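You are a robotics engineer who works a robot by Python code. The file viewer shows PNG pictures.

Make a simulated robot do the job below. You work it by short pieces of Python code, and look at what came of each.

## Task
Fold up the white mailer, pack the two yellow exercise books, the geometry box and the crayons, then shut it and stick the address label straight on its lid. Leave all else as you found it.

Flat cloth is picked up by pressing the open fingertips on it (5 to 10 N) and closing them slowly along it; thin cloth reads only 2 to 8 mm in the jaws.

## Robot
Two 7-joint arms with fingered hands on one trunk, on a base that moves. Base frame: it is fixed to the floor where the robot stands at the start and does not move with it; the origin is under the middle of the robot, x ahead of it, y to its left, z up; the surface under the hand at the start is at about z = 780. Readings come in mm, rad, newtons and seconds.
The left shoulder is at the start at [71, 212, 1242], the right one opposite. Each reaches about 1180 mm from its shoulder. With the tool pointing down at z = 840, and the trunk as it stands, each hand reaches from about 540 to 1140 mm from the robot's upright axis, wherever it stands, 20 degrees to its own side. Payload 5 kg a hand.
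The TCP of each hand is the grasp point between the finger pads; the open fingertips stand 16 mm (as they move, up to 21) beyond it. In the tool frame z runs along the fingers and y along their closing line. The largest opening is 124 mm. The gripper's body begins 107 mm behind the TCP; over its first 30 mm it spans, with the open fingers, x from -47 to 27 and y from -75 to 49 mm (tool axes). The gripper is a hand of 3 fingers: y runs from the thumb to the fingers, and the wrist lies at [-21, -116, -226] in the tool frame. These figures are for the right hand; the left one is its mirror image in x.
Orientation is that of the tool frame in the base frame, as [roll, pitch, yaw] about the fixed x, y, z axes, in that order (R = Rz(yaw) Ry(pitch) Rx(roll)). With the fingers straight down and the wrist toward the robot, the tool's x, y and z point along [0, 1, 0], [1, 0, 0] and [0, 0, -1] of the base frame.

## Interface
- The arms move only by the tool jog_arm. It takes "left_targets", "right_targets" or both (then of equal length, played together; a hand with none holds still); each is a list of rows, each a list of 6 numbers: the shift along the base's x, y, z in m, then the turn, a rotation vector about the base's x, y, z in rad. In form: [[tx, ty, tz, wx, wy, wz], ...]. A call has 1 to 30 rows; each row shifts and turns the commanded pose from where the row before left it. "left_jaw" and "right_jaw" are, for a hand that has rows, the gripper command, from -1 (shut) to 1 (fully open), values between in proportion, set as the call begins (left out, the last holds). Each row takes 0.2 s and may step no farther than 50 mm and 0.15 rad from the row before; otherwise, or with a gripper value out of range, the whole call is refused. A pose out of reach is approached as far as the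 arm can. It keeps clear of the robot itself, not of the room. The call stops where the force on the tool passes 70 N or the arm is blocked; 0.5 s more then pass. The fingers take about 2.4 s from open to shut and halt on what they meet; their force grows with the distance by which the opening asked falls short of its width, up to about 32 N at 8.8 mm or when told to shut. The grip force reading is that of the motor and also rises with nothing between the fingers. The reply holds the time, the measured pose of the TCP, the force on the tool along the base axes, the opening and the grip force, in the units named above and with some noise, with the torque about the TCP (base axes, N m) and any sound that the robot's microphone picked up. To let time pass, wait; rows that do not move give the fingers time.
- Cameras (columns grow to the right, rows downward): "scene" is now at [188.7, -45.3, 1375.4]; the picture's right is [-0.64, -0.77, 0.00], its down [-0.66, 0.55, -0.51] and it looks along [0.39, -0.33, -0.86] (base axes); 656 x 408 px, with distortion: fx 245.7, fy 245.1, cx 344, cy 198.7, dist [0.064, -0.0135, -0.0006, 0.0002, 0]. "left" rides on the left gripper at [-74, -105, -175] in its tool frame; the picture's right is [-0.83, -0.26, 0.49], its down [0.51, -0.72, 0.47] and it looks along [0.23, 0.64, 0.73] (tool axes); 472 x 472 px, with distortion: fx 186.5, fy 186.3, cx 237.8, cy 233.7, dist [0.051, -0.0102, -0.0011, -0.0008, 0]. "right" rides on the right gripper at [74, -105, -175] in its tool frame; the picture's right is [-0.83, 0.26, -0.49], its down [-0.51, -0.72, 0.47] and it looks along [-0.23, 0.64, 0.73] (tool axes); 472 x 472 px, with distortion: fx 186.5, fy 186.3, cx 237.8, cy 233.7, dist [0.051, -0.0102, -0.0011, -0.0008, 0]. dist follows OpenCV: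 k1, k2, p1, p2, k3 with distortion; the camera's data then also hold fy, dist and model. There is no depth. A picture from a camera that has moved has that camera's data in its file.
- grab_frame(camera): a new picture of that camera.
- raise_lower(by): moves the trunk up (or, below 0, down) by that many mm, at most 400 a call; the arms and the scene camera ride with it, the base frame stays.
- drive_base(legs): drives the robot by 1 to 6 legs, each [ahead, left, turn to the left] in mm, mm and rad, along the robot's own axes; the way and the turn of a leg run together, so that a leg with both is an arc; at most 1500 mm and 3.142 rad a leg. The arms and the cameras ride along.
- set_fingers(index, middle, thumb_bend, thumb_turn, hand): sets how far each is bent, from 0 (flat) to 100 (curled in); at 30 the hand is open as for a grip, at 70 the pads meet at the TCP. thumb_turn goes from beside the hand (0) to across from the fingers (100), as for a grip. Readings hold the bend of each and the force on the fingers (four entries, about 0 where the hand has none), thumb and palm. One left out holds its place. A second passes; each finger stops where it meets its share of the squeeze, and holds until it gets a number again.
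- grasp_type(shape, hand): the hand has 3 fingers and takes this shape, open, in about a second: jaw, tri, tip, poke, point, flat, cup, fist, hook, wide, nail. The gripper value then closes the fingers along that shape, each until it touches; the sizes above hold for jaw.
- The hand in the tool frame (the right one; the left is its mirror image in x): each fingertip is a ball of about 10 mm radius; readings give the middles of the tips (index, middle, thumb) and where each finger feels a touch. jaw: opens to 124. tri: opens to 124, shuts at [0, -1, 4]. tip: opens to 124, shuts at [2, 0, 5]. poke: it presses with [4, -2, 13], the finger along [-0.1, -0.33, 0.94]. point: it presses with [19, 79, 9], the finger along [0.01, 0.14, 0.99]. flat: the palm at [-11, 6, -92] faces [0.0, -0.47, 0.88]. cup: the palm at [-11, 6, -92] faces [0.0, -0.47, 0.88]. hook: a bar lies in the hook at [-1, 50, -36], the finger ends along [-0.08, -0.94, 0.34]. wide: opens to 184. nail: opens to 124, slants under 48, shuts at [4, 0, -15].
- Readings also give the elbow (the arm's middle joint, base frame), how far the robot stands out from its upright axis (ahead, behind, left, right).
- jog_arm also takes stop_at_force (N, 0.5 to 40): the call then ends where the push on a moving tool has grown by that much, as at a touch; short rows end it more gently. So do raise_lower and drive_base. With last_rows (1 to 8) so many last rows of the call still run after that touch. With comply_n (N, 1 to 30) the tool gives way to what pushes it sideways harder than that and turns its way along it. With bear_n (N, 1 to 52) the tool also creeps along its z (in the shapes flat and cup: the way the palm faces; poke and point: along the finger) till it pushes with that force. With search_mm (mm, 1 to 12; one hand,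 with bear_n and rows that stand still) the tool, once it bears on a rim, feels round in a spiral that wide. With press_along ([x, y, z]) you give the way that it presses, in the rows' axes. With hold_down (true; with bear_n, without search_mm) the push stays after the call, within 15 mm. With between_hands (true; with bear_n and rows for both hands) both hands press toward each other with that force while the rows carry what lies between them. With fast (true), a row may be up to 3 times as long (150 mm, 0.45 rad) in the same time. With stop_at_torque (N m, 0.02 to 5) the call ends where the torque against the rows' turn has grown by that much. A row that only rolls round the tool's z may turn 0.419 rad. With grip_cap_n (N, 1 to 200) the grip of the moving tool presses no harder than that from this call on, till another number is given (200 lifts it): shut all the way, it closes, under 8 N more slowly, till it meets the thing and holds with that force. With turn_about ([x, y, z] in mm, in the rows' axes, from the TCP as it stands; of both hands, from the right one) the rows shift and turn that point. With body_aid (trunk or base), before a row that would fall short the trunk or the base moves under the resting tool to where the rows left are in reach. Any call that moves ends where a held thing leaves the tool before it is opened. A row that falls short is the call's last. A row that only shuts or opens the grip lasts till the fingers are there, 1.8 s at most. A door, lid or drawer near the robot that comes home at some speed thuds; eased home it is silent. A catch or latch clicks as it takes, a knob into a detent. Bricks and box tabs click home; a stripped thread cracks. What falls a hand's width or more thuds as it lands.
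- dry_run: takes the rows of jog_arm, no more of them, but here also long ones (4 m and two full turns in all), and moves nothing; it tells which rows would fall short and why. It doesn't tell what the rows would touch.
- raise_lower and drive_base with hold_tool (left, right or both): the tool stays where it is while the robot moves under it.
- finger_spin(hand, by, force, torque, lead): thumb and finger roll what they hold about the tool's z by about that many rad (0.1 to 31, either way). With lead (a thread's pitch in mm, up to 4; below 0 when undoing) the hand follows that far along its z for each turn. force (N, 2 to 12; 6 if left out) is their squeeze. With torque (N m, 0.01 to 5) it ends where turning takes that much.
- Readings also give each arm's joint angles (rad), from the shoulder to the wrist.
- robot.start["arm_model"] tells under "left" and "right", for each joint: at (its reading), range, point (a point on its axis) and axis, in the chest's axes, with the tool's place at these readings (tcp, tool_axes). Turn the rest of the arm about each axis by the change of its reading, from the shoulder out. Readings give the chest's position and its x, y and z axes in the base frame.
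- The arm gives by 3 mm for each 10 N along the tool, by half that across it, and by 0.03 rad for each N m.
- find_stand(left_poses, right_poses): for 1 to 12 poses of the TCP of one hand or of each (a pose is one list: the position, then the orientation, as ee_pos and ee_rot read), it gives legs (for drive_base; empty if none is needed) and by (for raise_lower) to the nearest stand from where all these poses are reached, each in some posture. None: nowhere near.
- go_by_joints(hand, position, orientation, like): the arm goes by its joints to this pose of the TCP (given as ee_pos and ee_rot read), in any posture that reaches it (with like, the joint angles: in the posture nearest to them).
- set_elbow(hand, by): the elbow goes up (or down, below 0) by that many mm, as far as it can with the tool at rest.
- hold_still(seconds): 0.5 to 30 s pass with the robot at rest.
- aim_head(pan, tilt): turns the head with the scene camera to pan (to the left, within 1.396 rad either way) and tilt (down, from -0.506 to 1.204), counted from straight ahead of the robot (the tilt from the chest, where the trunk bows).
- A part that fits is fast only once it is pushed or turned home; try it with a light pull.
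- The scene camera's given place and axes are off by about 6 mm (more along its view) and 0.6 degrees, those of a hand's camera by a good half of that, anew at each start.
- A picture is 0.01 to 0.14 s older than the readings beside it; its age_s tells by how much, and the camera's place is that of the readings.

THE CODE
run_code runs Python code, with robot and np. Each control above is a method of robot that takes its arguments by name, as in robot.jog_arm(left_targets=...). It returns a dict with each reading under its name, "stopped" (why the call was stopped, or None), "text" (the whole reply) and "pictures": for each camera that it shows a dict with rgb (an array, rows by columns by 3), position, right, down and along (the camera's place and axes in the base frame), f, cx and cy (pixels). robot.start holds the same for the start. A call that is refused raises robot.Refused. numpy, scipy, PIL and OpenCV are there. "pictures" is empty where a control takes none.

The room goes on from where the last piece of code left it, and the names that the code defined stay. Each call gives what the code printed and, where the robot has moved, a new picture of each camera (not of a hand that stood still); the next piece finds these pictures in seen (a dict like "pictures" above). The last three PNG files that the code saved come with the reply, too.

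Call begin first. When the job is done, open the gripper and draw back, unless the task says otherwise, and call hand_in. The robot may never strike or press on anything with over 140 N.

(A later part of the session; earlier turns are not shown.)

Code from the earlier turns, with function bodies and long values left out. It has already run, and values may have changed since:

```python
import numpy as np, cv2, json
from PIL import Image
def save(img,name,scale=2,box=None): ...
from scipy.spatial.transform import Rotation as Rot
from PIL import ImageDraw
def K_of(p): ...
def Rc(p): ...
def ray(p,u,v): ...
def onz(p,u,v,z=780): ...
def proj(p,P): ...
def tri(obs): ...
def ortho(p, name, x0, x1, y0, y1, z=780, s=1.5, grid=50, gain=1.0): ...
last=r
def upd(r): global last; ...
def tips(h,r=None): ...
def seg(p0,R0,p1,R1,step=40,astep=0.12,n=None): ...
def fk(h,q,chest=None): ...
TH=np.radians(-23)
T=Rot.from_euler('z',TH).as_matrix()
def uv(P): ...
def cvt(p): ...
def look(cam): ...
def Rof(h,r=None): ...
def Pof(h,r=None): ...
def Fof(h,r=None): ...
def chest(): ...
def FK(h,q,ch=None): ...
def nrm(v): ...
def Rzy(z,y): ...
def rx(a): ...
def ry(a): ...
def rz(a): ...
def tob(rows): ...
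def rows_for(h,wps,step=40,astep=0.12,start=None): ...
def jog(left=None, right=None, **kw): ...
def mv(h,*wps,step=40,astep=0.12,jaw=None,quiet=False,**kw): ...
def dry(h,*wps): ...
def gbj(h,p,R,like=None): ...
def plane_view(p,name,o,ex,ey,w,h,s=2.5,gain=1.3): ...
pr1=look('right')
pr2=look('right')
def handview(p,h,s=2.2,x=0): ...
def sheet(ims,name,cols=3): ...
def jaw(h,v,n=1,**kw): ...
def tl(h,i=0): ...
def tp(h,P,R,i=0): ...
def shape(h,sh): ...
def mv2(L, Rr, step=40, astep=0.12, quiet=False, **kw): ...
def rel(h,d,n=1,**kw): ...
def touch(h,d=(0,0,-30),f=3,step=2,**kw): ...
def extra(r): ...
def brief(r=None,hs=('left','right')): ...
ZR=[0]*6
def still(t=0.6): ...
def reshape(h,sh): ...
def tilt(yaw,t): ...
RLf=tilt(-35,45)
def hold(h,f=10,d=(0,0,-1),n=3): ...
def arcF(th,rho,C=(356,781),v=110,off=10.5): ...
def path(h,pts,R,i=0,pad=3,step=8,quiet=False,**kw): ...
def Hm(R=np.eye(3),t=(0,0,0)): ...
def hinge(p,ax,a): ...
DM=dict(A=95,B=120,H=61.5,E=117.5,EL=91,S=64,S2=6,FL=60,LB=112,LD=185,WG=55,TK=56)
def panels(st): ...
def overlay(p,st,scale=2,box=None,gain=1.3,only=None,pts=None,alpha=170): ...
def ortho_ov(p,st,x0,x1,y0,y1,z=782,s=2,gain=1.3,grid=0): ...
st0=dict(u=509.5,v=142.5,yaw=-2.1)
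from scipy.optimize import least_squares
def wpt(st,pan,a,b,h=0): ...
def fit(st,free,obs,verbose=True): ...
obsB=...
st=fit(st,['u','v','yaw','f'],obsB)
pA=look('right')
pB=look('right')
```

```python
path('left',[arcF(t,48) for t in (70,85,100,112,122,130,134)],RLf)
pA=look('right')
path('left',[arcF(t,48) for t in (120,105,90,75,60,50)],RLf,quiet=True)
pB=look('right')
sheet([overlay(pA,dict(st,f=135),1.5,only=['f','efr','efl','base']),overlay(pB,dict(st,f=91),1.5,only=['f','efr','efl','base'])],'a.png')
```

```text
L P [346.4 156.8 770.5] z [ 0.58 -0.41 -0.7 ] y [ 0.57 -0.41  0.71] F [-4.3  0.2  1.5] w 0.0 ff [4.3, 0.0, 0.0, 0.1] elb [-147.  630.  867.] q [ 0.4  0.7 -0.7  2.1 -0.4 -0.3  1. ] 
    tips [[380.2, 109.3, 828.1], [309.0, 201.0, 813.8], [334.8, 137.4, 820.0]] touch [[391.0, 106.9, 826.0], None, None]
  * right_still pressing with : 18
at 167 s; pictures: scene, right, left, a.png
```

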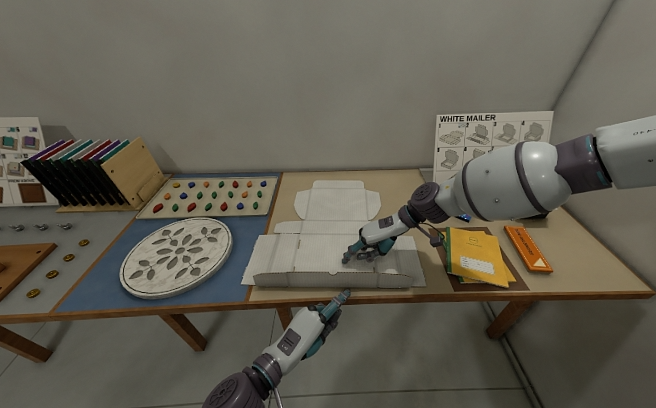

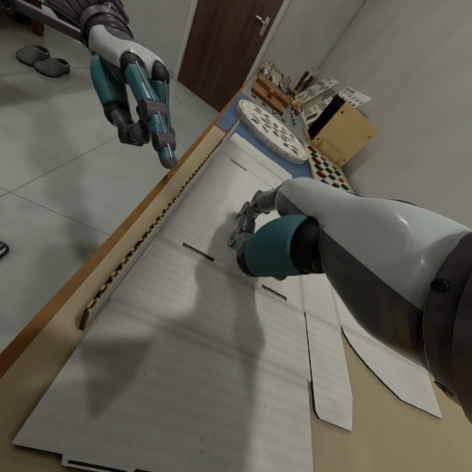

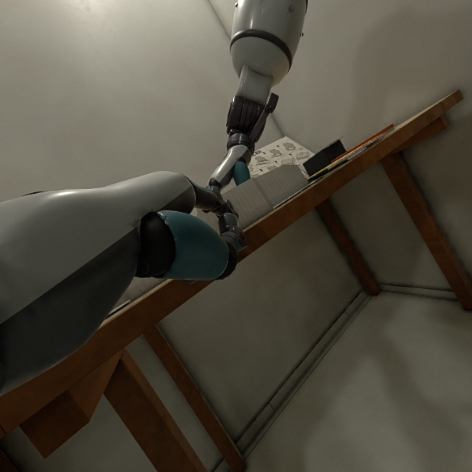

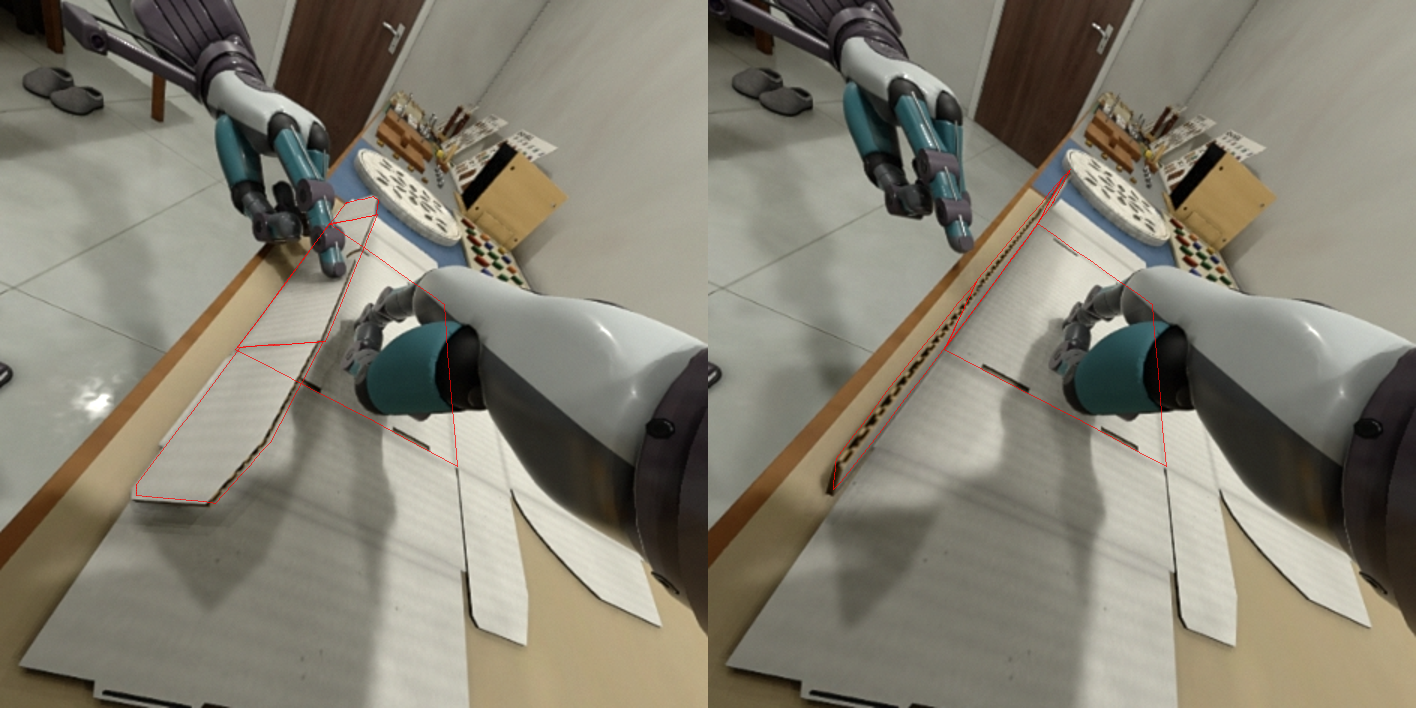

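```python
st['f']=91
mv('left',tp('left',[215,200,800],RLf),quiet=True)
rel('right',[0,0,20],2)
RRp=tilt(105,0)
mv('right',tp('right',[400,146,800],RRp),tp('right',[375,146,797],RRp))
path('right',[[297,146,797]],RRp,step=5)
path('right',[[340,146,805]],RRp,quiet=True)
st.update(u=383)
sheet([overlay(look('right'),st,1.5),overlay(look('scene'),st,3,box=(220,160,450,360))],'a.png')
```

```text
R P [410.4  85.  800.9] z [ 0.   -0.01 -1.  ] y [-0.26  0.97 -0.01] F [ 0.5 -0.6 -0.5] w 118.9 ff [0.0, 0.1, 0.2, 0.1] elb [ 254. -339. 1254.] q [-1.   2.5  1.   1.7 -0.9  0.7  1.9] 
    tips [[372.9, 155.0, 800.3], [426.5, 80.6, 870.0], [378.0, 114.8, 832.4]] 
R P [333.3  74.5 797.6] z [ 0.  0. -1.] y [-0.26  0.97  0.  ] F [ 0.3 -0.   0.2] w 0.1 ff [0.3, 0.0, 0.0, 0.1] elb [ 236. -365. 1277.] q [-0.9  2.5  0.9  1.9 -0.9  0.5  2. ] 
    tips [[295.4, 143.8, 798.3], [349.5, 69.3, 866.6], [300.9, 103.9, 829.4]]
at 177 s; pictures: scene, right, left, a.png
```

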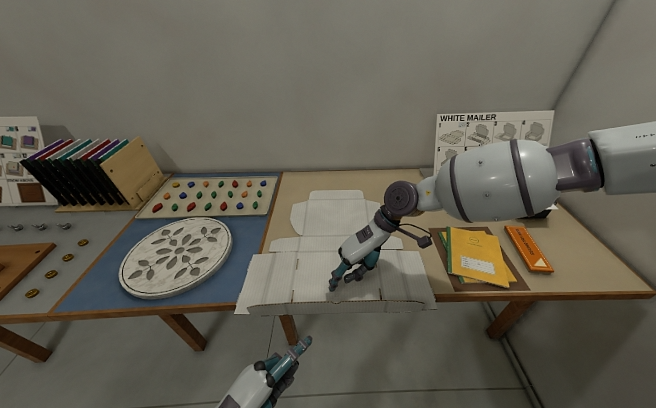

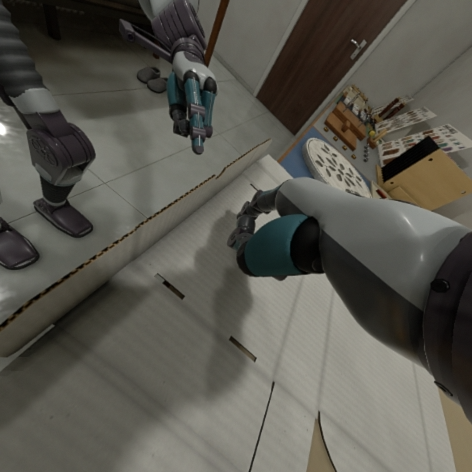

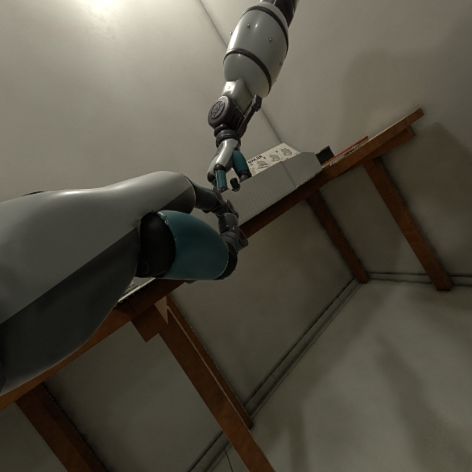

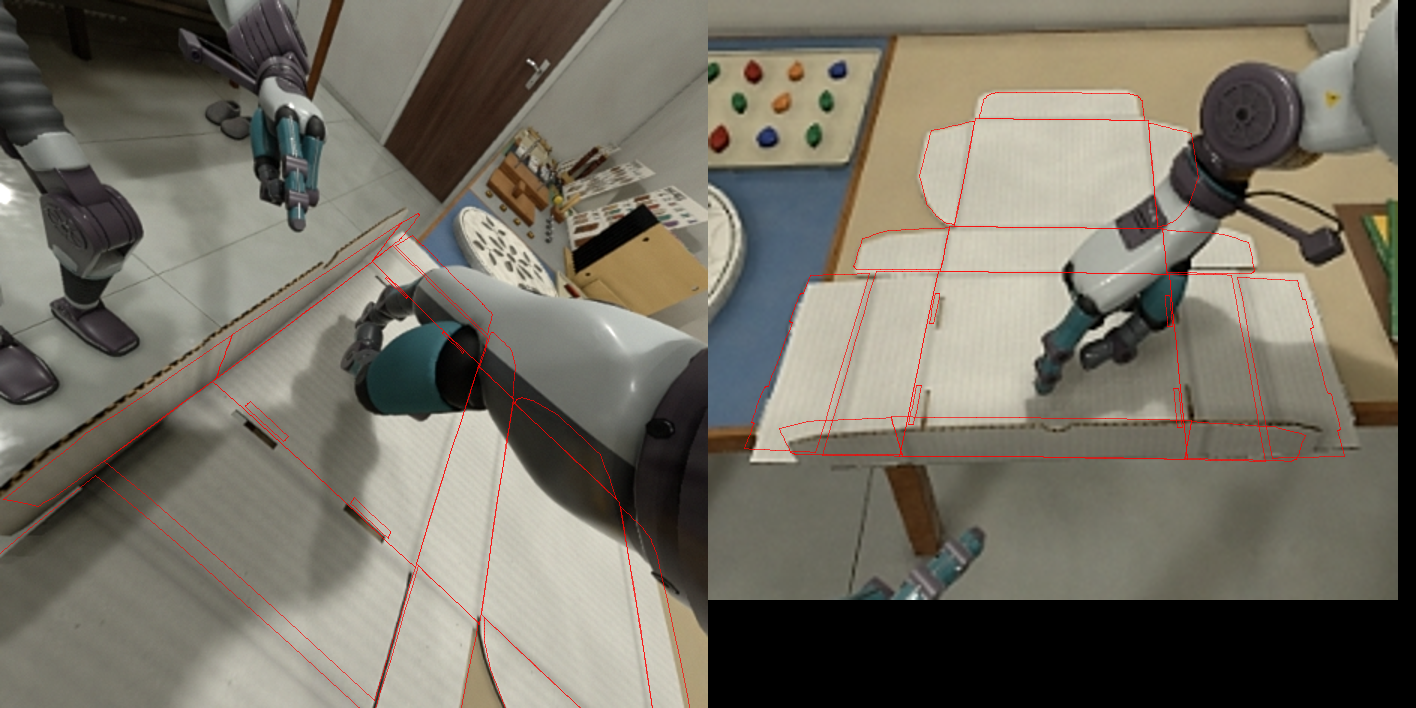

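```python
p=look('right')
obs=[(p,157,274.5,'base',-68,-116),(p,183,297,'base',-32,-116),(p,230.5,338,'base',32,-116),(p,255.5,360,'base',68,-116),(p,273,381,'base',96,-120),(p,319,411,'b',157,-113),(p,251,184,'base',-68,116)]
st=fit(st,['u','v','yaw'],obs)
def B(a,b,z=782,s_=None):
    s_=s_ or st; return np.array([s_['u'],s_['v'],0])+rz(s_['yaw'])@np.array([a,b,0.])+[0,0,z]
RRh=tilt(88,5)
mv('right',tp('right',B(0,0,830),RRh),tp('right',B(122,-20,825),RRh),tp('right',B(122,-20,795),RRh),quiet=True)
hold('right',15,n=5)
RLf=tilt(-30,55)
mv('left',tp('left',[245,150,762],RLf),tp('left',[280,130,764],RLf))
overlay(look('right'),st,1.5).save('a.png')
```

```text
{'u': 376.5, 'v': 140.1, 'yaw': 0.8} res [-1.1 -0.3  0.4  0.2 -0.3 -0.6  0.4 -0.2  1.4  0.5 -0.2  0.3  0.3 -1. ]
R P [516.   44.9 778.5] z [ 0.    0.13 -0.99] y [0.04 0.99 0.13] F [-0.1 -2.1  8.5] w 0.0 ff [12.9, 0.0, 0.0, 0.0] elb [ 238. -353. 1198.] q [-1.2  2.5  1.1  1.4 -0.7  0.6  1.8] 
    tips [[500.1, 124.2, 788.1], [529.9, 26.9, 845.8], [493.7, 78.4, 814.6]] touch [[499.5, 124.2, 781.1], None, None]
  * right_still pressing with : 15
L P [251.3 169.1 699.9] z [ 0.71 -0.41 -0.57] y [ 0.5  -0.29  0.82] F [0.1 0.2 0.3] w 0.0 ff [0.0, 0.1, 0.0, 0.0] elb [-363.  460.  831.] q [-0.1  0.3 -0.3  2.  -0.7  0.2  0.8] 
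    tips [[280.7, 130.7, 763.8], [204.5, 212.8, 733.3], [234.6, 153.0, 749.1]] 
  * right_still pressing with : 15
at 182 s; pictures: scene, right, left, a.png
```

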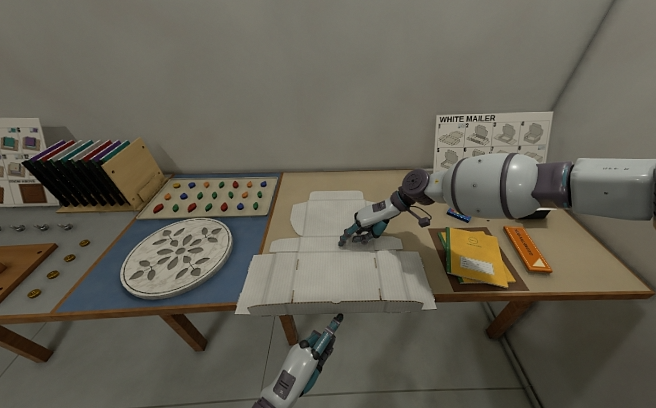

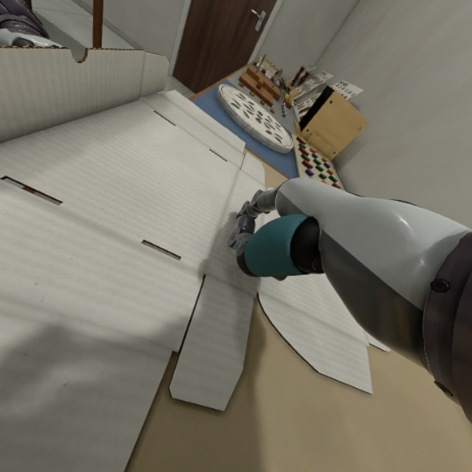

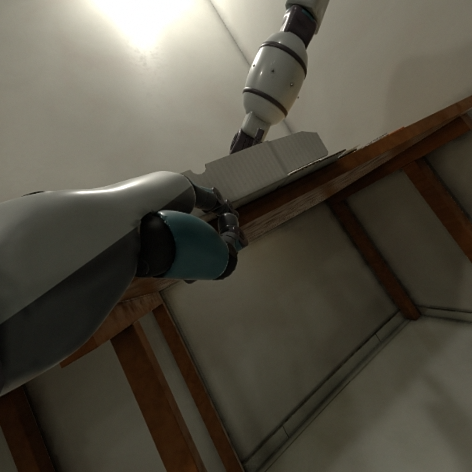

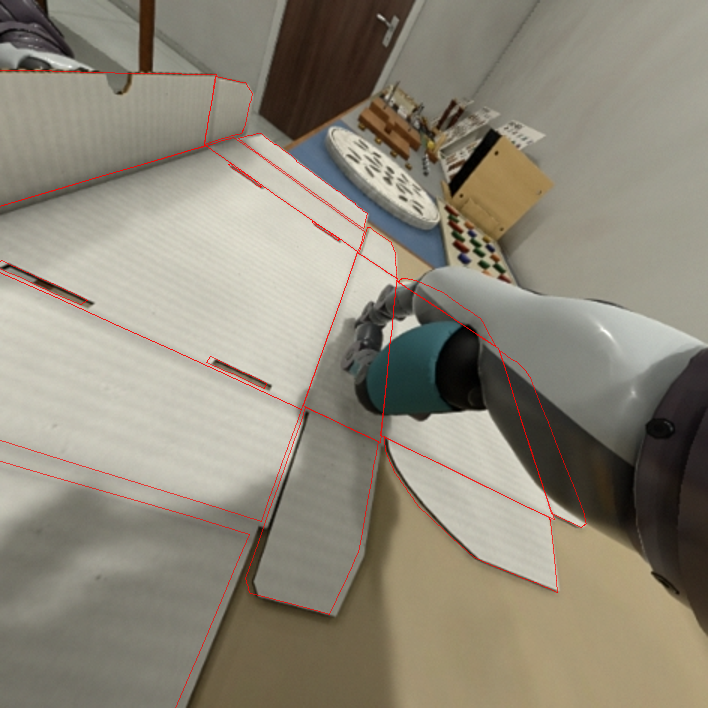

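```python
Cb=(471.5,781)
path('left',[[285,130,761],[298,130,761]],RLf,quiet=True)
path('left',[arcF(t,174,Cb,130) for t in (0,5,10,15,20,25,30,35)],RLf)
brief(hs=('right',))
overlay(look('right'),dict(st),1.5,only=['b','lid','wr','ebr']).save('a.png')
```

```text
L P [292.5 168.6 807.8] z [ 0.71 -0.41 -0.58] y [ 0.5  -0.29  0.82] F [-0.4  0.1 -1.9] w 0.0 ff [1.6, 0.0, 0.1, 0.0] elb [-281.  557.  838.] q [ 0.1  0.5 -0.4  2.2 -0.6 -0.1  0.9] 
    tips [[322.1, 129.9, 871.5], [245.8, 212.2, 841.6], [276.0, 152.3, 857.0]] touch [[327.1, 132.4, 880.2], None, None]
  * right_still pressing with : 15
R P [516.9  45.7 779.9] z [ 0.    0.13 -0.99] y [0.04 0.99 0.13] F [-0.2 -0.  15.4] w 0.1 ff [15.8, 0.0, 0.0, 0.0] elb [ 240. -357. 1194.] q [-1.2  2.5  1.1  1.4 -0.7  0.6  1.8] 
    tips [[500.9, 124.0, 789.7], [530.8, 27.4, 847.1], [494.7, 79.1, 816.2]] touch [[500.6, 124.1, 783.0], None, None]
  * right_still pressing with : 15
at 188 s; pictures: scene, right, left, a.png
```

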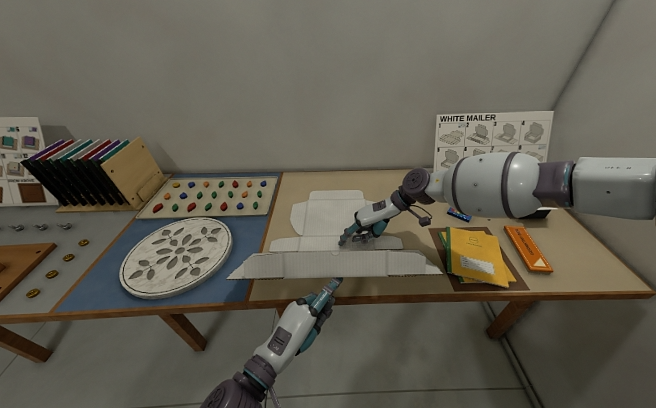

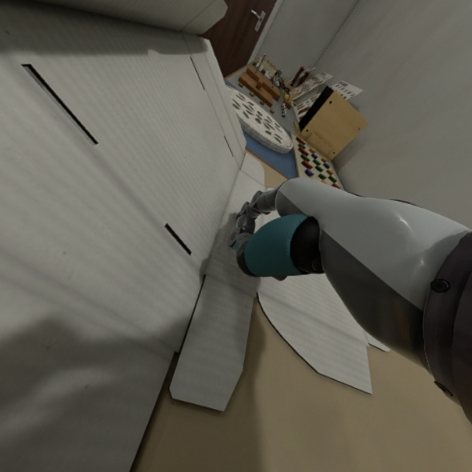

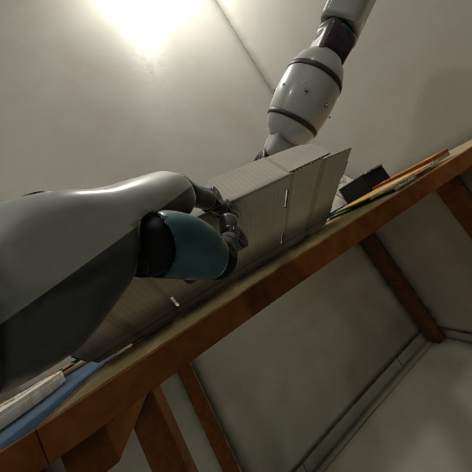

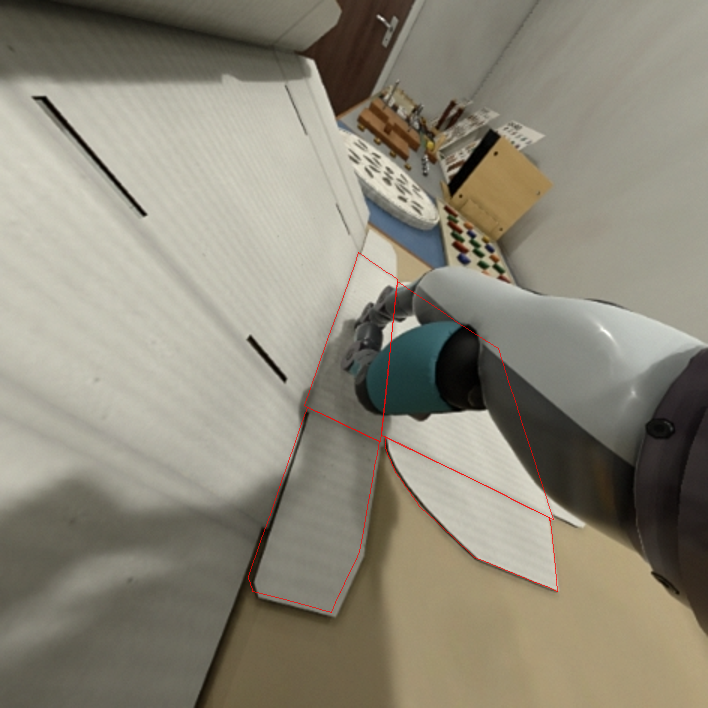

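```python
d=tips('right')[0]-Pof('right')
r=jog(right=[[0,0,0,0,0,np.radians(27)/8]]*8+[ZR]*2,turn_about=[float(x) for x in T@d],bear_n=15,hold_down=True,press_along=[0,0,-1]);brief(r)
print(look('right')['position'])
```

```text
L P [292.5 168.5 808. ] z [ 0.71 -0.41 -0.58] y [ 0.5  -0.29  0.82] F [-0.5  1.5 -0.8] w 0.0 ff [1.6, 0.0, 0.1, 0.0] elb [-287.  555.  834.] q [ 0.1  0.5 -0.4  2.2 -0.6 -0.1  0.9] 
    tips [[322.1, 129.8, 871.7], [245.9, 212.1, 841.8], [276.0, 152.2, 857.2]] touch [[327.2, 131.3, 881.4], None, None]
R P [525.   49.9 779.7] z [-0.01  0.13 -0.99] y [-0.08  0.99  0.13] F [-0.3  1.  14.4] w 118.7 ff [14.5, 0.1, 0.0, 0.1] elb [ 249. -336. 1188.] q [-1.2  2.5  1.2  1.4 -0.6  0.8  1.7] 
    tips [[499.9, 124.8, 790.9], [541.1, 33.3, 846.9], [498.9, 80.3, 816.1]] touch [[499.0, 125.0, 783.3], None, None]
  * right_still pressing with : 15
  * right hand out of reach, approached as far as the arm can : row 3 (row 3: joint 1, 2 at its end (1 is at the shoulder); short by 4.0 mm and 0.052 rad)
[463.225 -83.436 939.6  ]
at 189 s; pictures: scene, right
```

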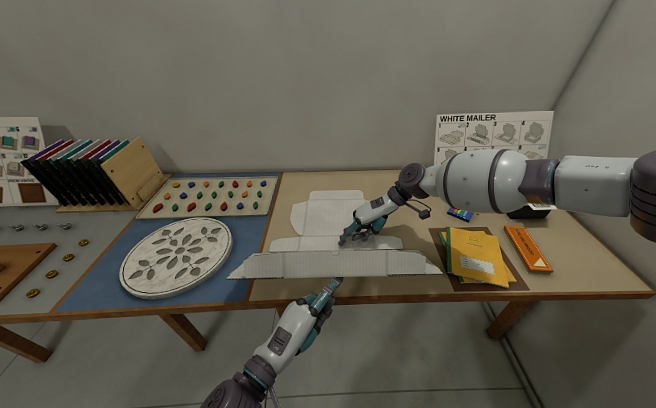

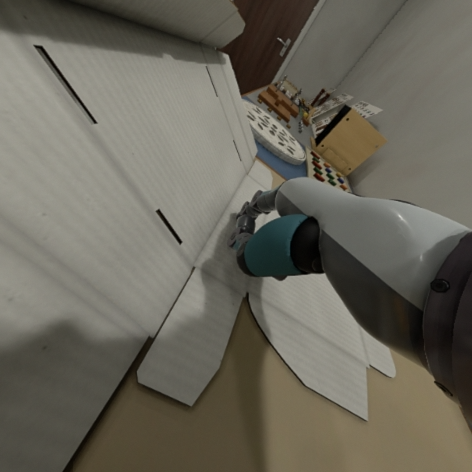

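```python
path('left',[arcF(t,174,Cb,130) for t in (40,45,50,55,59,62)],RLf,stop_at_force=4,pad=0)
pA=look('right');pS=look('scene')
path('left',[arcF(t,174,Cb,130) for t in (55,45,35,25,15)],RLf)
pB=look('right')
sheet([overlay(pA,None,1.2),overlay(pB,None,1.2),overlay(pS,None,2,box=(200,100,480,380))],'a.png')
```

```text
L P [350.8 169.  866.1] z [ 0.72 -0.41 -0.56] y [ 0.49 -0.28  0.83] F [-1.   0.6 -0.6] w 0.0 ff [1.8, 0.0, 0.1, 0.0] elb [-189.  601.  844.] q [ 0.3  0.6 -0.5  2.3 -0.6 -0.3  1. ] 
    tips [[379.8, 131.1, 930.6], [303.3, 212.6, 898.7], [333.7, 153.0, 915.2]] touch [[391.5, 129.9, 933.7], None, None]
  * right_still pressing with : 15
L P [272.3 168.5 751.3] z [ 0.71 -0.41 -0.58] y [ 0.5  -0.29  0.82] F [-0.  -0.1 -0.2] w 119.1 ff [0.0, 0.1, 0.0, 0.0] elb [-328.  505.  829.] q [-0.   0.4 -0.3  2.1 -0.7  0.1  0.9] 
    tips [[302.1, 129.3, 813.7], [225.4, 212.0, 784.9], [255.7, 152.1, 800.4]] 
  * right_still pressing with : 15
at 197 s; pictures: scene, right, left, a.png
```

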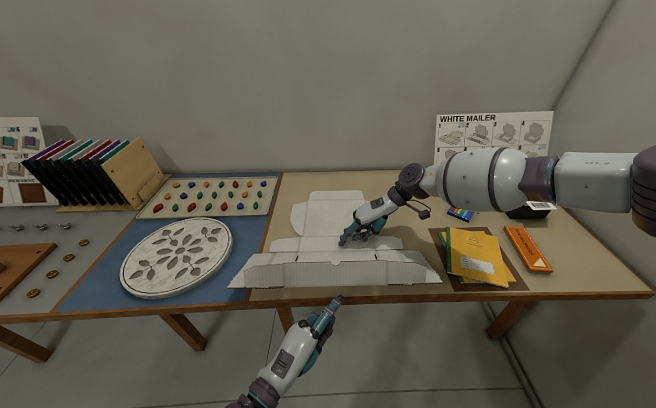

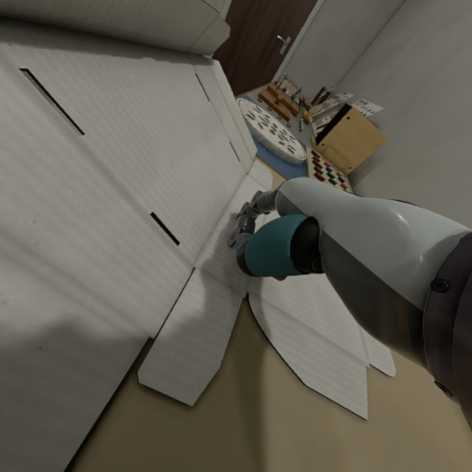

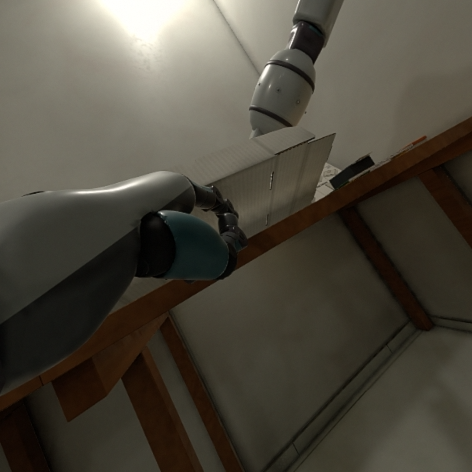

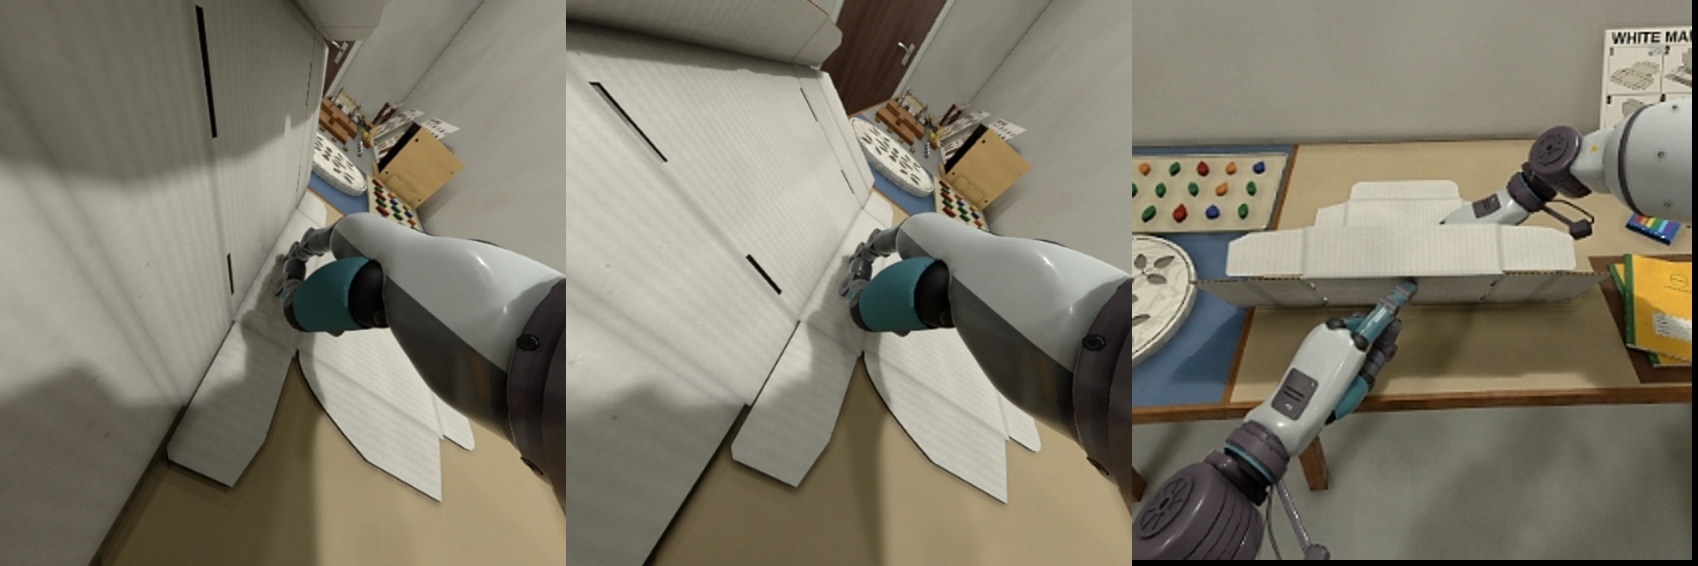

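```python
mv('left',tp('left',[220,200,800],RLf),tp('left',[230,330,960],tilt(-30,30)),quiet=True)
R_=Rof('right');P_=Pof('right')
mv('right',(P_+[0,0,12],R_),(P_+[10,-100,90],R_),(P_+[-20,-200,230],tilt(60,10)),step=20)
ql=np.array([1.3,0.8,-1.0,1.8,1.0,-1.0,0.1])
print(FK('left',ql)[0],FK('right',ql)[0]);print(FK('left',ql)[1],FK('right',ql)[1])
```

```text
R P [ 503.2 -152.1 1000.8] z [ 0.07  0.12 -0.99] y [0.49 0.86 0.13] F [-0.9  0.4 -0.1] w 0.0 ff [0.0, 0.0, 0.0, 0.1] elb [  84. -493. 1342.] q [-0.6  2.1  0.8  1.8 -0.8  0.6  2.3] 
    tips [[525.2, -76.1, 1011.8], [506.6, -174.8, 1068.0], [498.7, -112.2, 1037.1]] 
[518.549 252.339 818.804] [517.163 -20.149 818.845]
[[ 0.68   0.733  0.038]
 [ 0.733 -0.68   0.001]
 [ 0.026  0.027 -0.999]] [[-0.672  0.74   0.038]
 [ 0.74   0.672 -0.001]
 [-0.026  0.027 -0.999]]
at 204 s; pictures: scene, right, left
```

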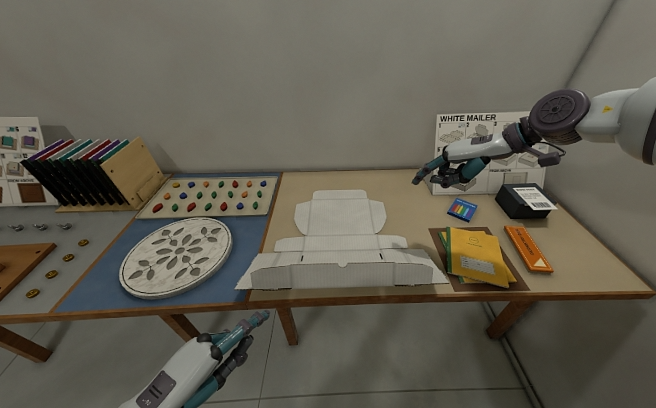

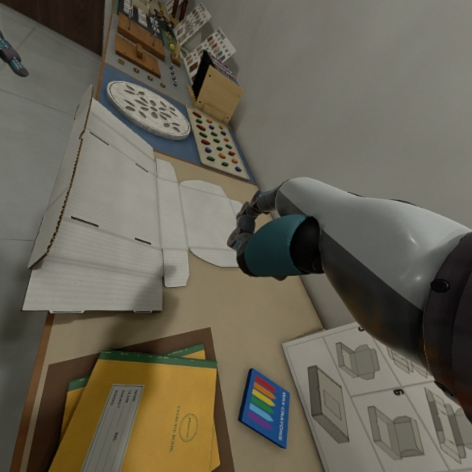

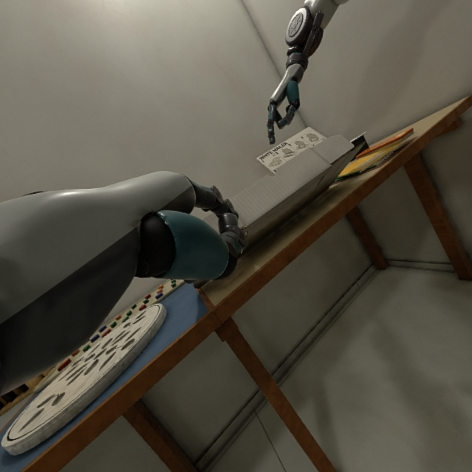

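```python
mv('right',([450,-200,1100],tilt(45,15)),quiet=True)
r=upd(robot.drive_base(legs=[[0,300,0]]));brief(r)
gbj('right',[440,80,1100],tilt(45,15),like=[1.3,0.9,-0.9,2.0,0.8,-1.0,0.3])
print(uv(list(last['robot x, y, heading'][:2])+[0]))
```

```text
L P [187.9 624.3 848.6] z [ 0.56 -0.32 -0.77] y [ 0.66 -0.38  0.64] F [ 0.3  0.3 -0.3] w 119.1 ff [0.1, 0.0, 0.0, 0.0] elb [-352. 1019. 1040.] q [-0.4  0.9  0.1  2.5 -0.5 -0.2  1.1] 
    tips [[230.1, 577.8, 897.4], [150.5, 662.7, 897.0], [182.3, 601.6, 897.7]] 
R P [ 450.8  101.  1099.5] z [ 0.18  0.18 -0.97] y [0.68 0.69 0.26] F [-0.2  0.5  0. ] w 0.0 ff [0.1, 0.0, 0.0, 0.1] elb [ -36. -250. 1337.] q [-0.2  1.8  0.7  2.  -1.1  0.6  2.8] 
    tips [[490.3, 167.2, 1120.1], [442.2, 72.2, 1163.9], [453.3, 137.2, 1139.6]] 
R P [ 441.2   79.5 1101.1] z [ 0.19  0.18 -0.97] y [0.68 0.68 0.26] F [ 0.4 -0.1  1.2] w 0.0 ff [0.1, 0.1, 0.0, 0.0] elb [ -47. -259. 1183.] q [ 1.3  1.4 -0.7  2.   1.7 -0.9 -0.3] 
    tips [[481.3, 145.4, 1121.8], [432.4, 50.8, 1165.5], [444.0, 115.7, 1141.2]] 
[-229.5  417.1    0. ]
at 216 s; pictures: scene, right, left
```

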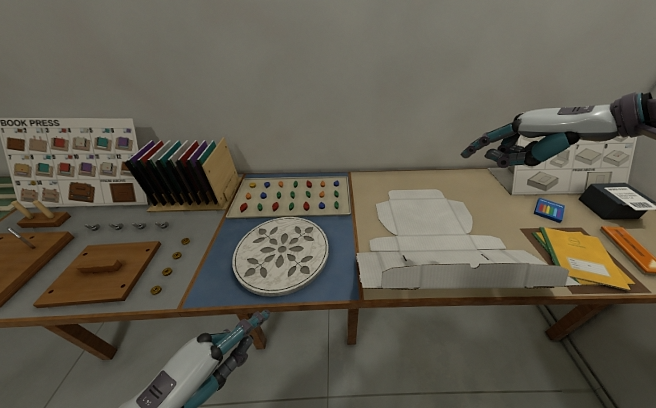

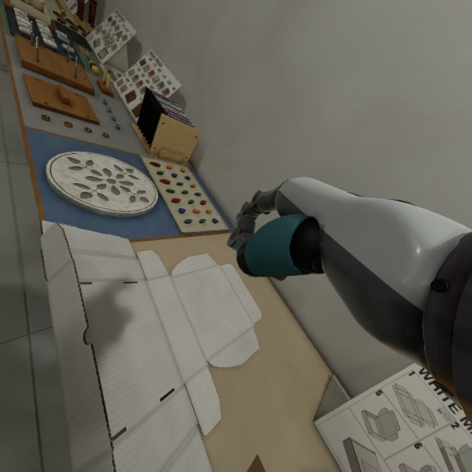

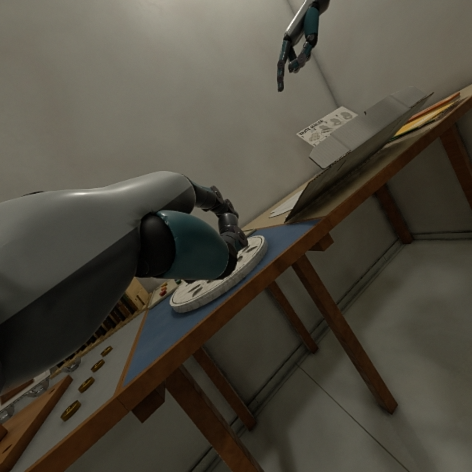

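```python
mv('right',([470,60,1000],tilt(45,15)))
mv('left',([380,640,1000],tilt(-35,20)))
for k in range(2):
    r=upd(robot.drive_base(legs=[[0,-128,0]],hold_tool='right'));brief(r)
print(uv(list(last['robot x, y, heading'][:2])+[0]),last['robot x, y, heading'][2]-TH)
```

```text
R P [469.6  61.8 998.7] z [ 0.18  0.18 -0.97] y [0.68 0.69 0.25] F [ 0.4 -0.   0. ] w 0.0 ff [0.0, 0.0, 0.0, 0.1] elb [ -41. -251. 1152.] q [ 1.2  1.3 -0.7  1.9  1.7 -0.8 -0.4] 
    tips [[509.2, 128.0, 1019.1], [461.4, 33.1, 1063.2], [472.4, 98.0, 1038.8]] 
L P [196.7 624.2 855.6] z [ 0.55 -0.32 -0.77] y [ 0.66 -0.4   0.63] F [ 0.1  0.1 -0.2] w 119.1 ff [0.0, 0.0, 0.0, 0.0] elb [-331. 1035. 1047.] q [-0.4  1.   0.1  2.5 -0.5 -0.2  1.1] 
    tips [[238.8, 576.8, 903.6], [160.1, 662.6, 904.6], [191.3, 601.2, 904.6]] 
  * left hand out of reach, approached as far as the arm can : row 1 (row 1: joint 4 at its end (1 is at the shoulder); short by 24.0 mm and 0.035 rad)
L P [198.  497.7 854. ] z [ 0.54 -0.32 -0.78] y [ 0.67 -0.4   0.63] F [1.2 0.6 0.2] w 119.1 ff [0.0, 0.0, 0.0, 0.0] elb [-326.  908. 1050.] q [-0.4  1.   0.1  2.5 -0.5 -0.2  1.1] 
    tips [[240.3, 450.4, 901.9], [161.4, 536.0, 903.2], [192.8, 474.7, 903.0]] 
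R P [470.4  62.1 999.6] z [ 0.18  0.19 -0.97] y [0.68 0.68 0.26] F [ 0.4 -0.8 -0.2] w 0.0 ff [0.0, 0.1, 0.1, 0.0] elb [  24. -345. 1112.] q [ 1.3  1.1 -0.8  2.   1.4 -0.8 -0.1] 
    tips [[510.2, 128.2, 1020.4], [462.3, 33.0, 1063.9], [473.3, 98.1, 1039.9]] 
L P [196.7 370.2 854. ] z [ 0.54 -0.32 -0.78] y [ 0.67 -0.4   0.63] F [-0.7 -0.1  0.3] w 119.1 ff [0.1, 0.1, 0.1, 0.0] elb [-328.  781. 1051.] q [-0.4  1.   0.1  2.5 -0.5 -0.2  1.1] 
    tips [[239.0, 322.9, 901.9], [160.1, 408.5, 903.2], [191.5, 347.2, 903.0]] 
R P [470.5  62.5 999.5] z [ 0.18  0.19 -0.97] y [0.68 0.69 0.26] F [0.4 0.6 0.7] w 0.0 ff [0.0, 0.0, 0.1, 0.0] elb [ 101. -409. 1066.] q [ 1.4  0.9 -0.9  2.1  1.1 -1.   0.2] 
    tips [[510.1, 128.7, 1020.2], [462.4, 33.4, 1063.8], [473.3, 98.5, 1039.8]] 
[-230.2  164.9    0. ] -0.0005742720413042246
at 225 s; pictures: scene, right, left
```

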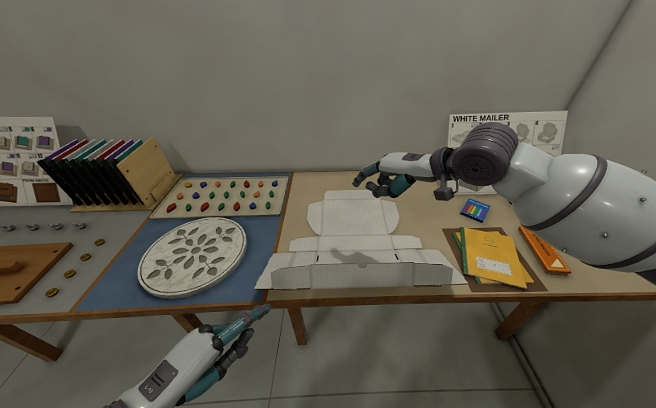

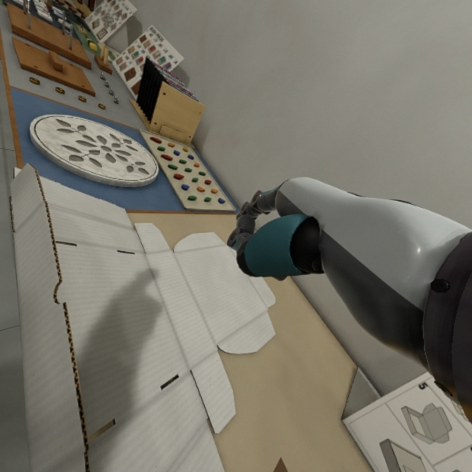

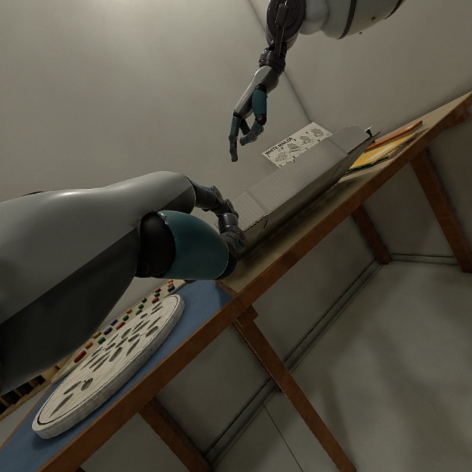

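```python
def caps(lst,n=4):
    S=[]
    for ch in lst:
        for (a,ra),(b,rb) in zip(ch[:-1],ch[1:]):
            for t in np.linspace(0,1,n): S.append(list(np.array(a)*(1-t)+np.array(b)*t)+[ra*(1-t)+rb*t])
    return np.array(S,float)
BODY=[[((10,36,-97),15),((8,-10,-125),20),((-3,-60,-165),28)],[((-15,36,-97),15),((-17,-10,-125),20),((-18,-60,-165),28)],[((-15,-85,-190),42),((-21,-116,-226),52)],[((74,-105,-175),20),((60,-115,-195),10),((10,-125,-225),10)]]
HS={'point':caps([[((19,77,1),9.5),((19,68,-14),12),((17,57,-44),12),((12,38,-95),13)],[((-13,38,-95),13),((-14,45,-37),12),((-14,3,-40),12),((-14,-9,-68),10)],[((23.5,37,-32),10),((22,12,-40),13),((15,-22,-70),15),((5,-30,-105),24),((0,-40,-130),15)]]+BODY),
    'poke':caps([[((4.5,1,4),9.5),((6,11,-12),12),((8,22,-42),12),((12,38,-95),13)],[((-13,38,-95),13),((-13,45,-37),12),((-13,8,-35),12),((-13,-4,-56),10)],[((9,-4,-49),10),((7,-25,-32),13),((3,-52,-62),15),((0,-43,-100),24),((0,-40,-130),15)]]+BODY)}
def spheres(h,P,R,sh):
    S=HS[sh].copy()
    if h=='left': S[:,0]*=-1
    return np.array(P)+S[:,:3]@R.T,S[:,3]
def pdist(C,V_):
    o=V_[0];e1=nrm(V_[1]-o);n=np.cross(V_[1]-o,V_[2]-o)
    if np.linalg.norm(n)<1e-6: n=np.cross(V_[1]-o,V_[3]-o)
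    n=nrm(n);e2=np.cross(n,e1)
    poly=np.c_[(V_-o)@e1,(V_-o)@e2].astype(np.float32);d=C-o
    out=np.array([max(0,-cv2.pointPolygonTest(poly,(float(x),float(y)),True)) for x,y in zip(d@e1,d@e2)])
    return np.hypot(out,d@n)
def clear(h,P,R,st_,sh='point',skip=2,thr=8):
    C,rad=spheres(h,P,R,sh);C=C[skip:];rad=rad[skip:];res={}
    for k,V_ in panels(st_)[0].items():
        if k.startswith('slot'): continue
        d=pdist(C,V_)-rad-1;i=d.argmin()
        if d[i]<thr: res[k]=(round(float(d[i])),int(i+skip))
    d=np.where(C[:,0]>318-rad,C[:,2]-rad-780,99);i=d.argmin()
    if d[i]<thr: res['table']=(round(float(d[i])),int(i+skip))
    return res
def tpn(h,P,R,sh='point'):
    t=HS[sh][0,:3].copy()
    if h=='left': t[0]*=-1
    return (np.array(P,float)-R@t,R)
def backpt(th,rho,b,off=11.5):
    t=np.radians(th);return B(95+rho*np.cos(t)+off*np.sin(t),b,782+rho*np.sin(t)-off*np.cos(t))
plan=[(24,110,95,38),(32,95,95,38),(45,70,90,40),(60,52,85,42),(75,50,80,40),(90,50,75,32),(105,50,70,22),(120,50,70,15),(136,50,70,10)]
for th,rho,b,tl_ in plan:
    P,R=tpn('left',backpt(th,rho,b),tilt(-112,tl_))
    print(th,backpt(th,rho,b).round(),clear('left',P,R,dict(st,b=th)))
for th in (110,120,136):
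    print(th,clear('right',*tpn('right',B(-35,-40,790),tilt(85,20)),dict(st,b=th)))
mv('left',([330,380,880],tilt(-35,30)),([400,400,960],tilt(-45,25)))
```

```text
24 [575. 238. 816.] {'lid': (-5, 5), 'wl': (-13, 13)}
32 [557. 238. 823.] {'lid': (-4, 5), 'wl': (-12, 48)}
45 [528. 232. 823.] {'b': (6, 2), 'lid': (-2, 5), 'wl': (-6, 10)}
60 [506. 227. 821.] {'b': (1, 2), 'ebl': (6, 5), 'lid': (2, 3), 'wl': (3, 5)}
75 [494. 222. 827.] {'b': (2, 2), 'lid': (4, 3), 'wl': (8, 5)}
90 [482. 217. 832.] {'b': (3, 2), 'lid': (5, 2)}
105 [469. 211. 833.] {'b': (5, 2), 'lid': (6, 2)}
120 [455. 211. 831.] {'b': (6, 2), 'lid': (7, 2)}
136 [443. 211. 825.] {'b': (8, 2)}
110 {'base': (3, 2), 'table': (6, 2)}
120 {'base': (3, 2), 'table': (6, 2)}
136 {'base': (3, 2), 'lid': (-6, 48), 'wr': (-16, 51), 'table': (6, 2)}
L P [399.  398.3 960. ] z [ 0.3  -0.3  -0.91] y [ 0.64 -0.64  0.42] F [-0.7 -0.2 -0.1] w 0.1 ff [0.1, 0.0, 0.0, 0.1] elb [ -70.  833. 1135.] q [ 0.9  1.3 -0.7  2.2  1.3 -0.5 -0. ] 
    tips [[436.0, 334.9, 993.4], [382.3, 434.7, 1020.1], [396.6, 368.9, 1005.7]]
at 227 s; pictures: scene, left
```

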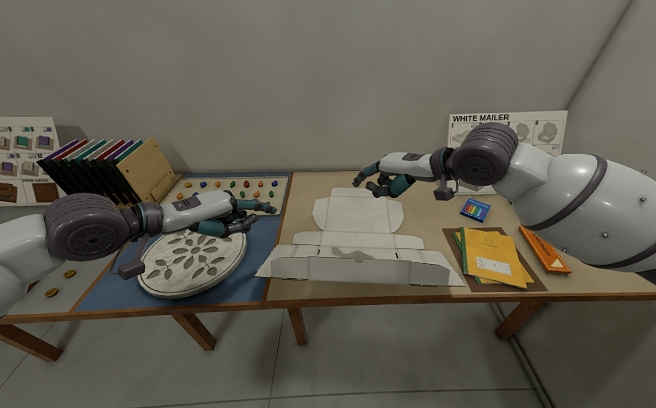

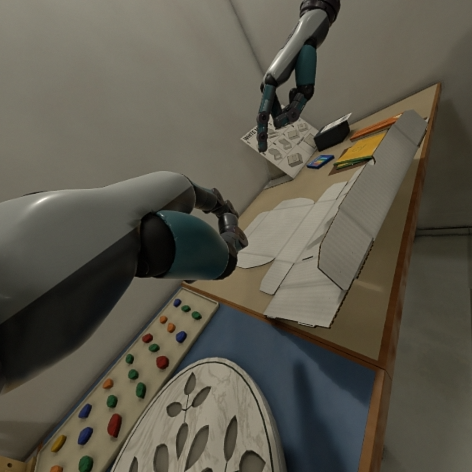

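```python
pR=look('right');pL=look('left')
save(pR['rgb'],'a.png',3,(0,130,300,472));save(pL['rgb'],'b.png',4,(220,90,450,350))
```

```text
at 227 s; pictures: a.png, b.png
```

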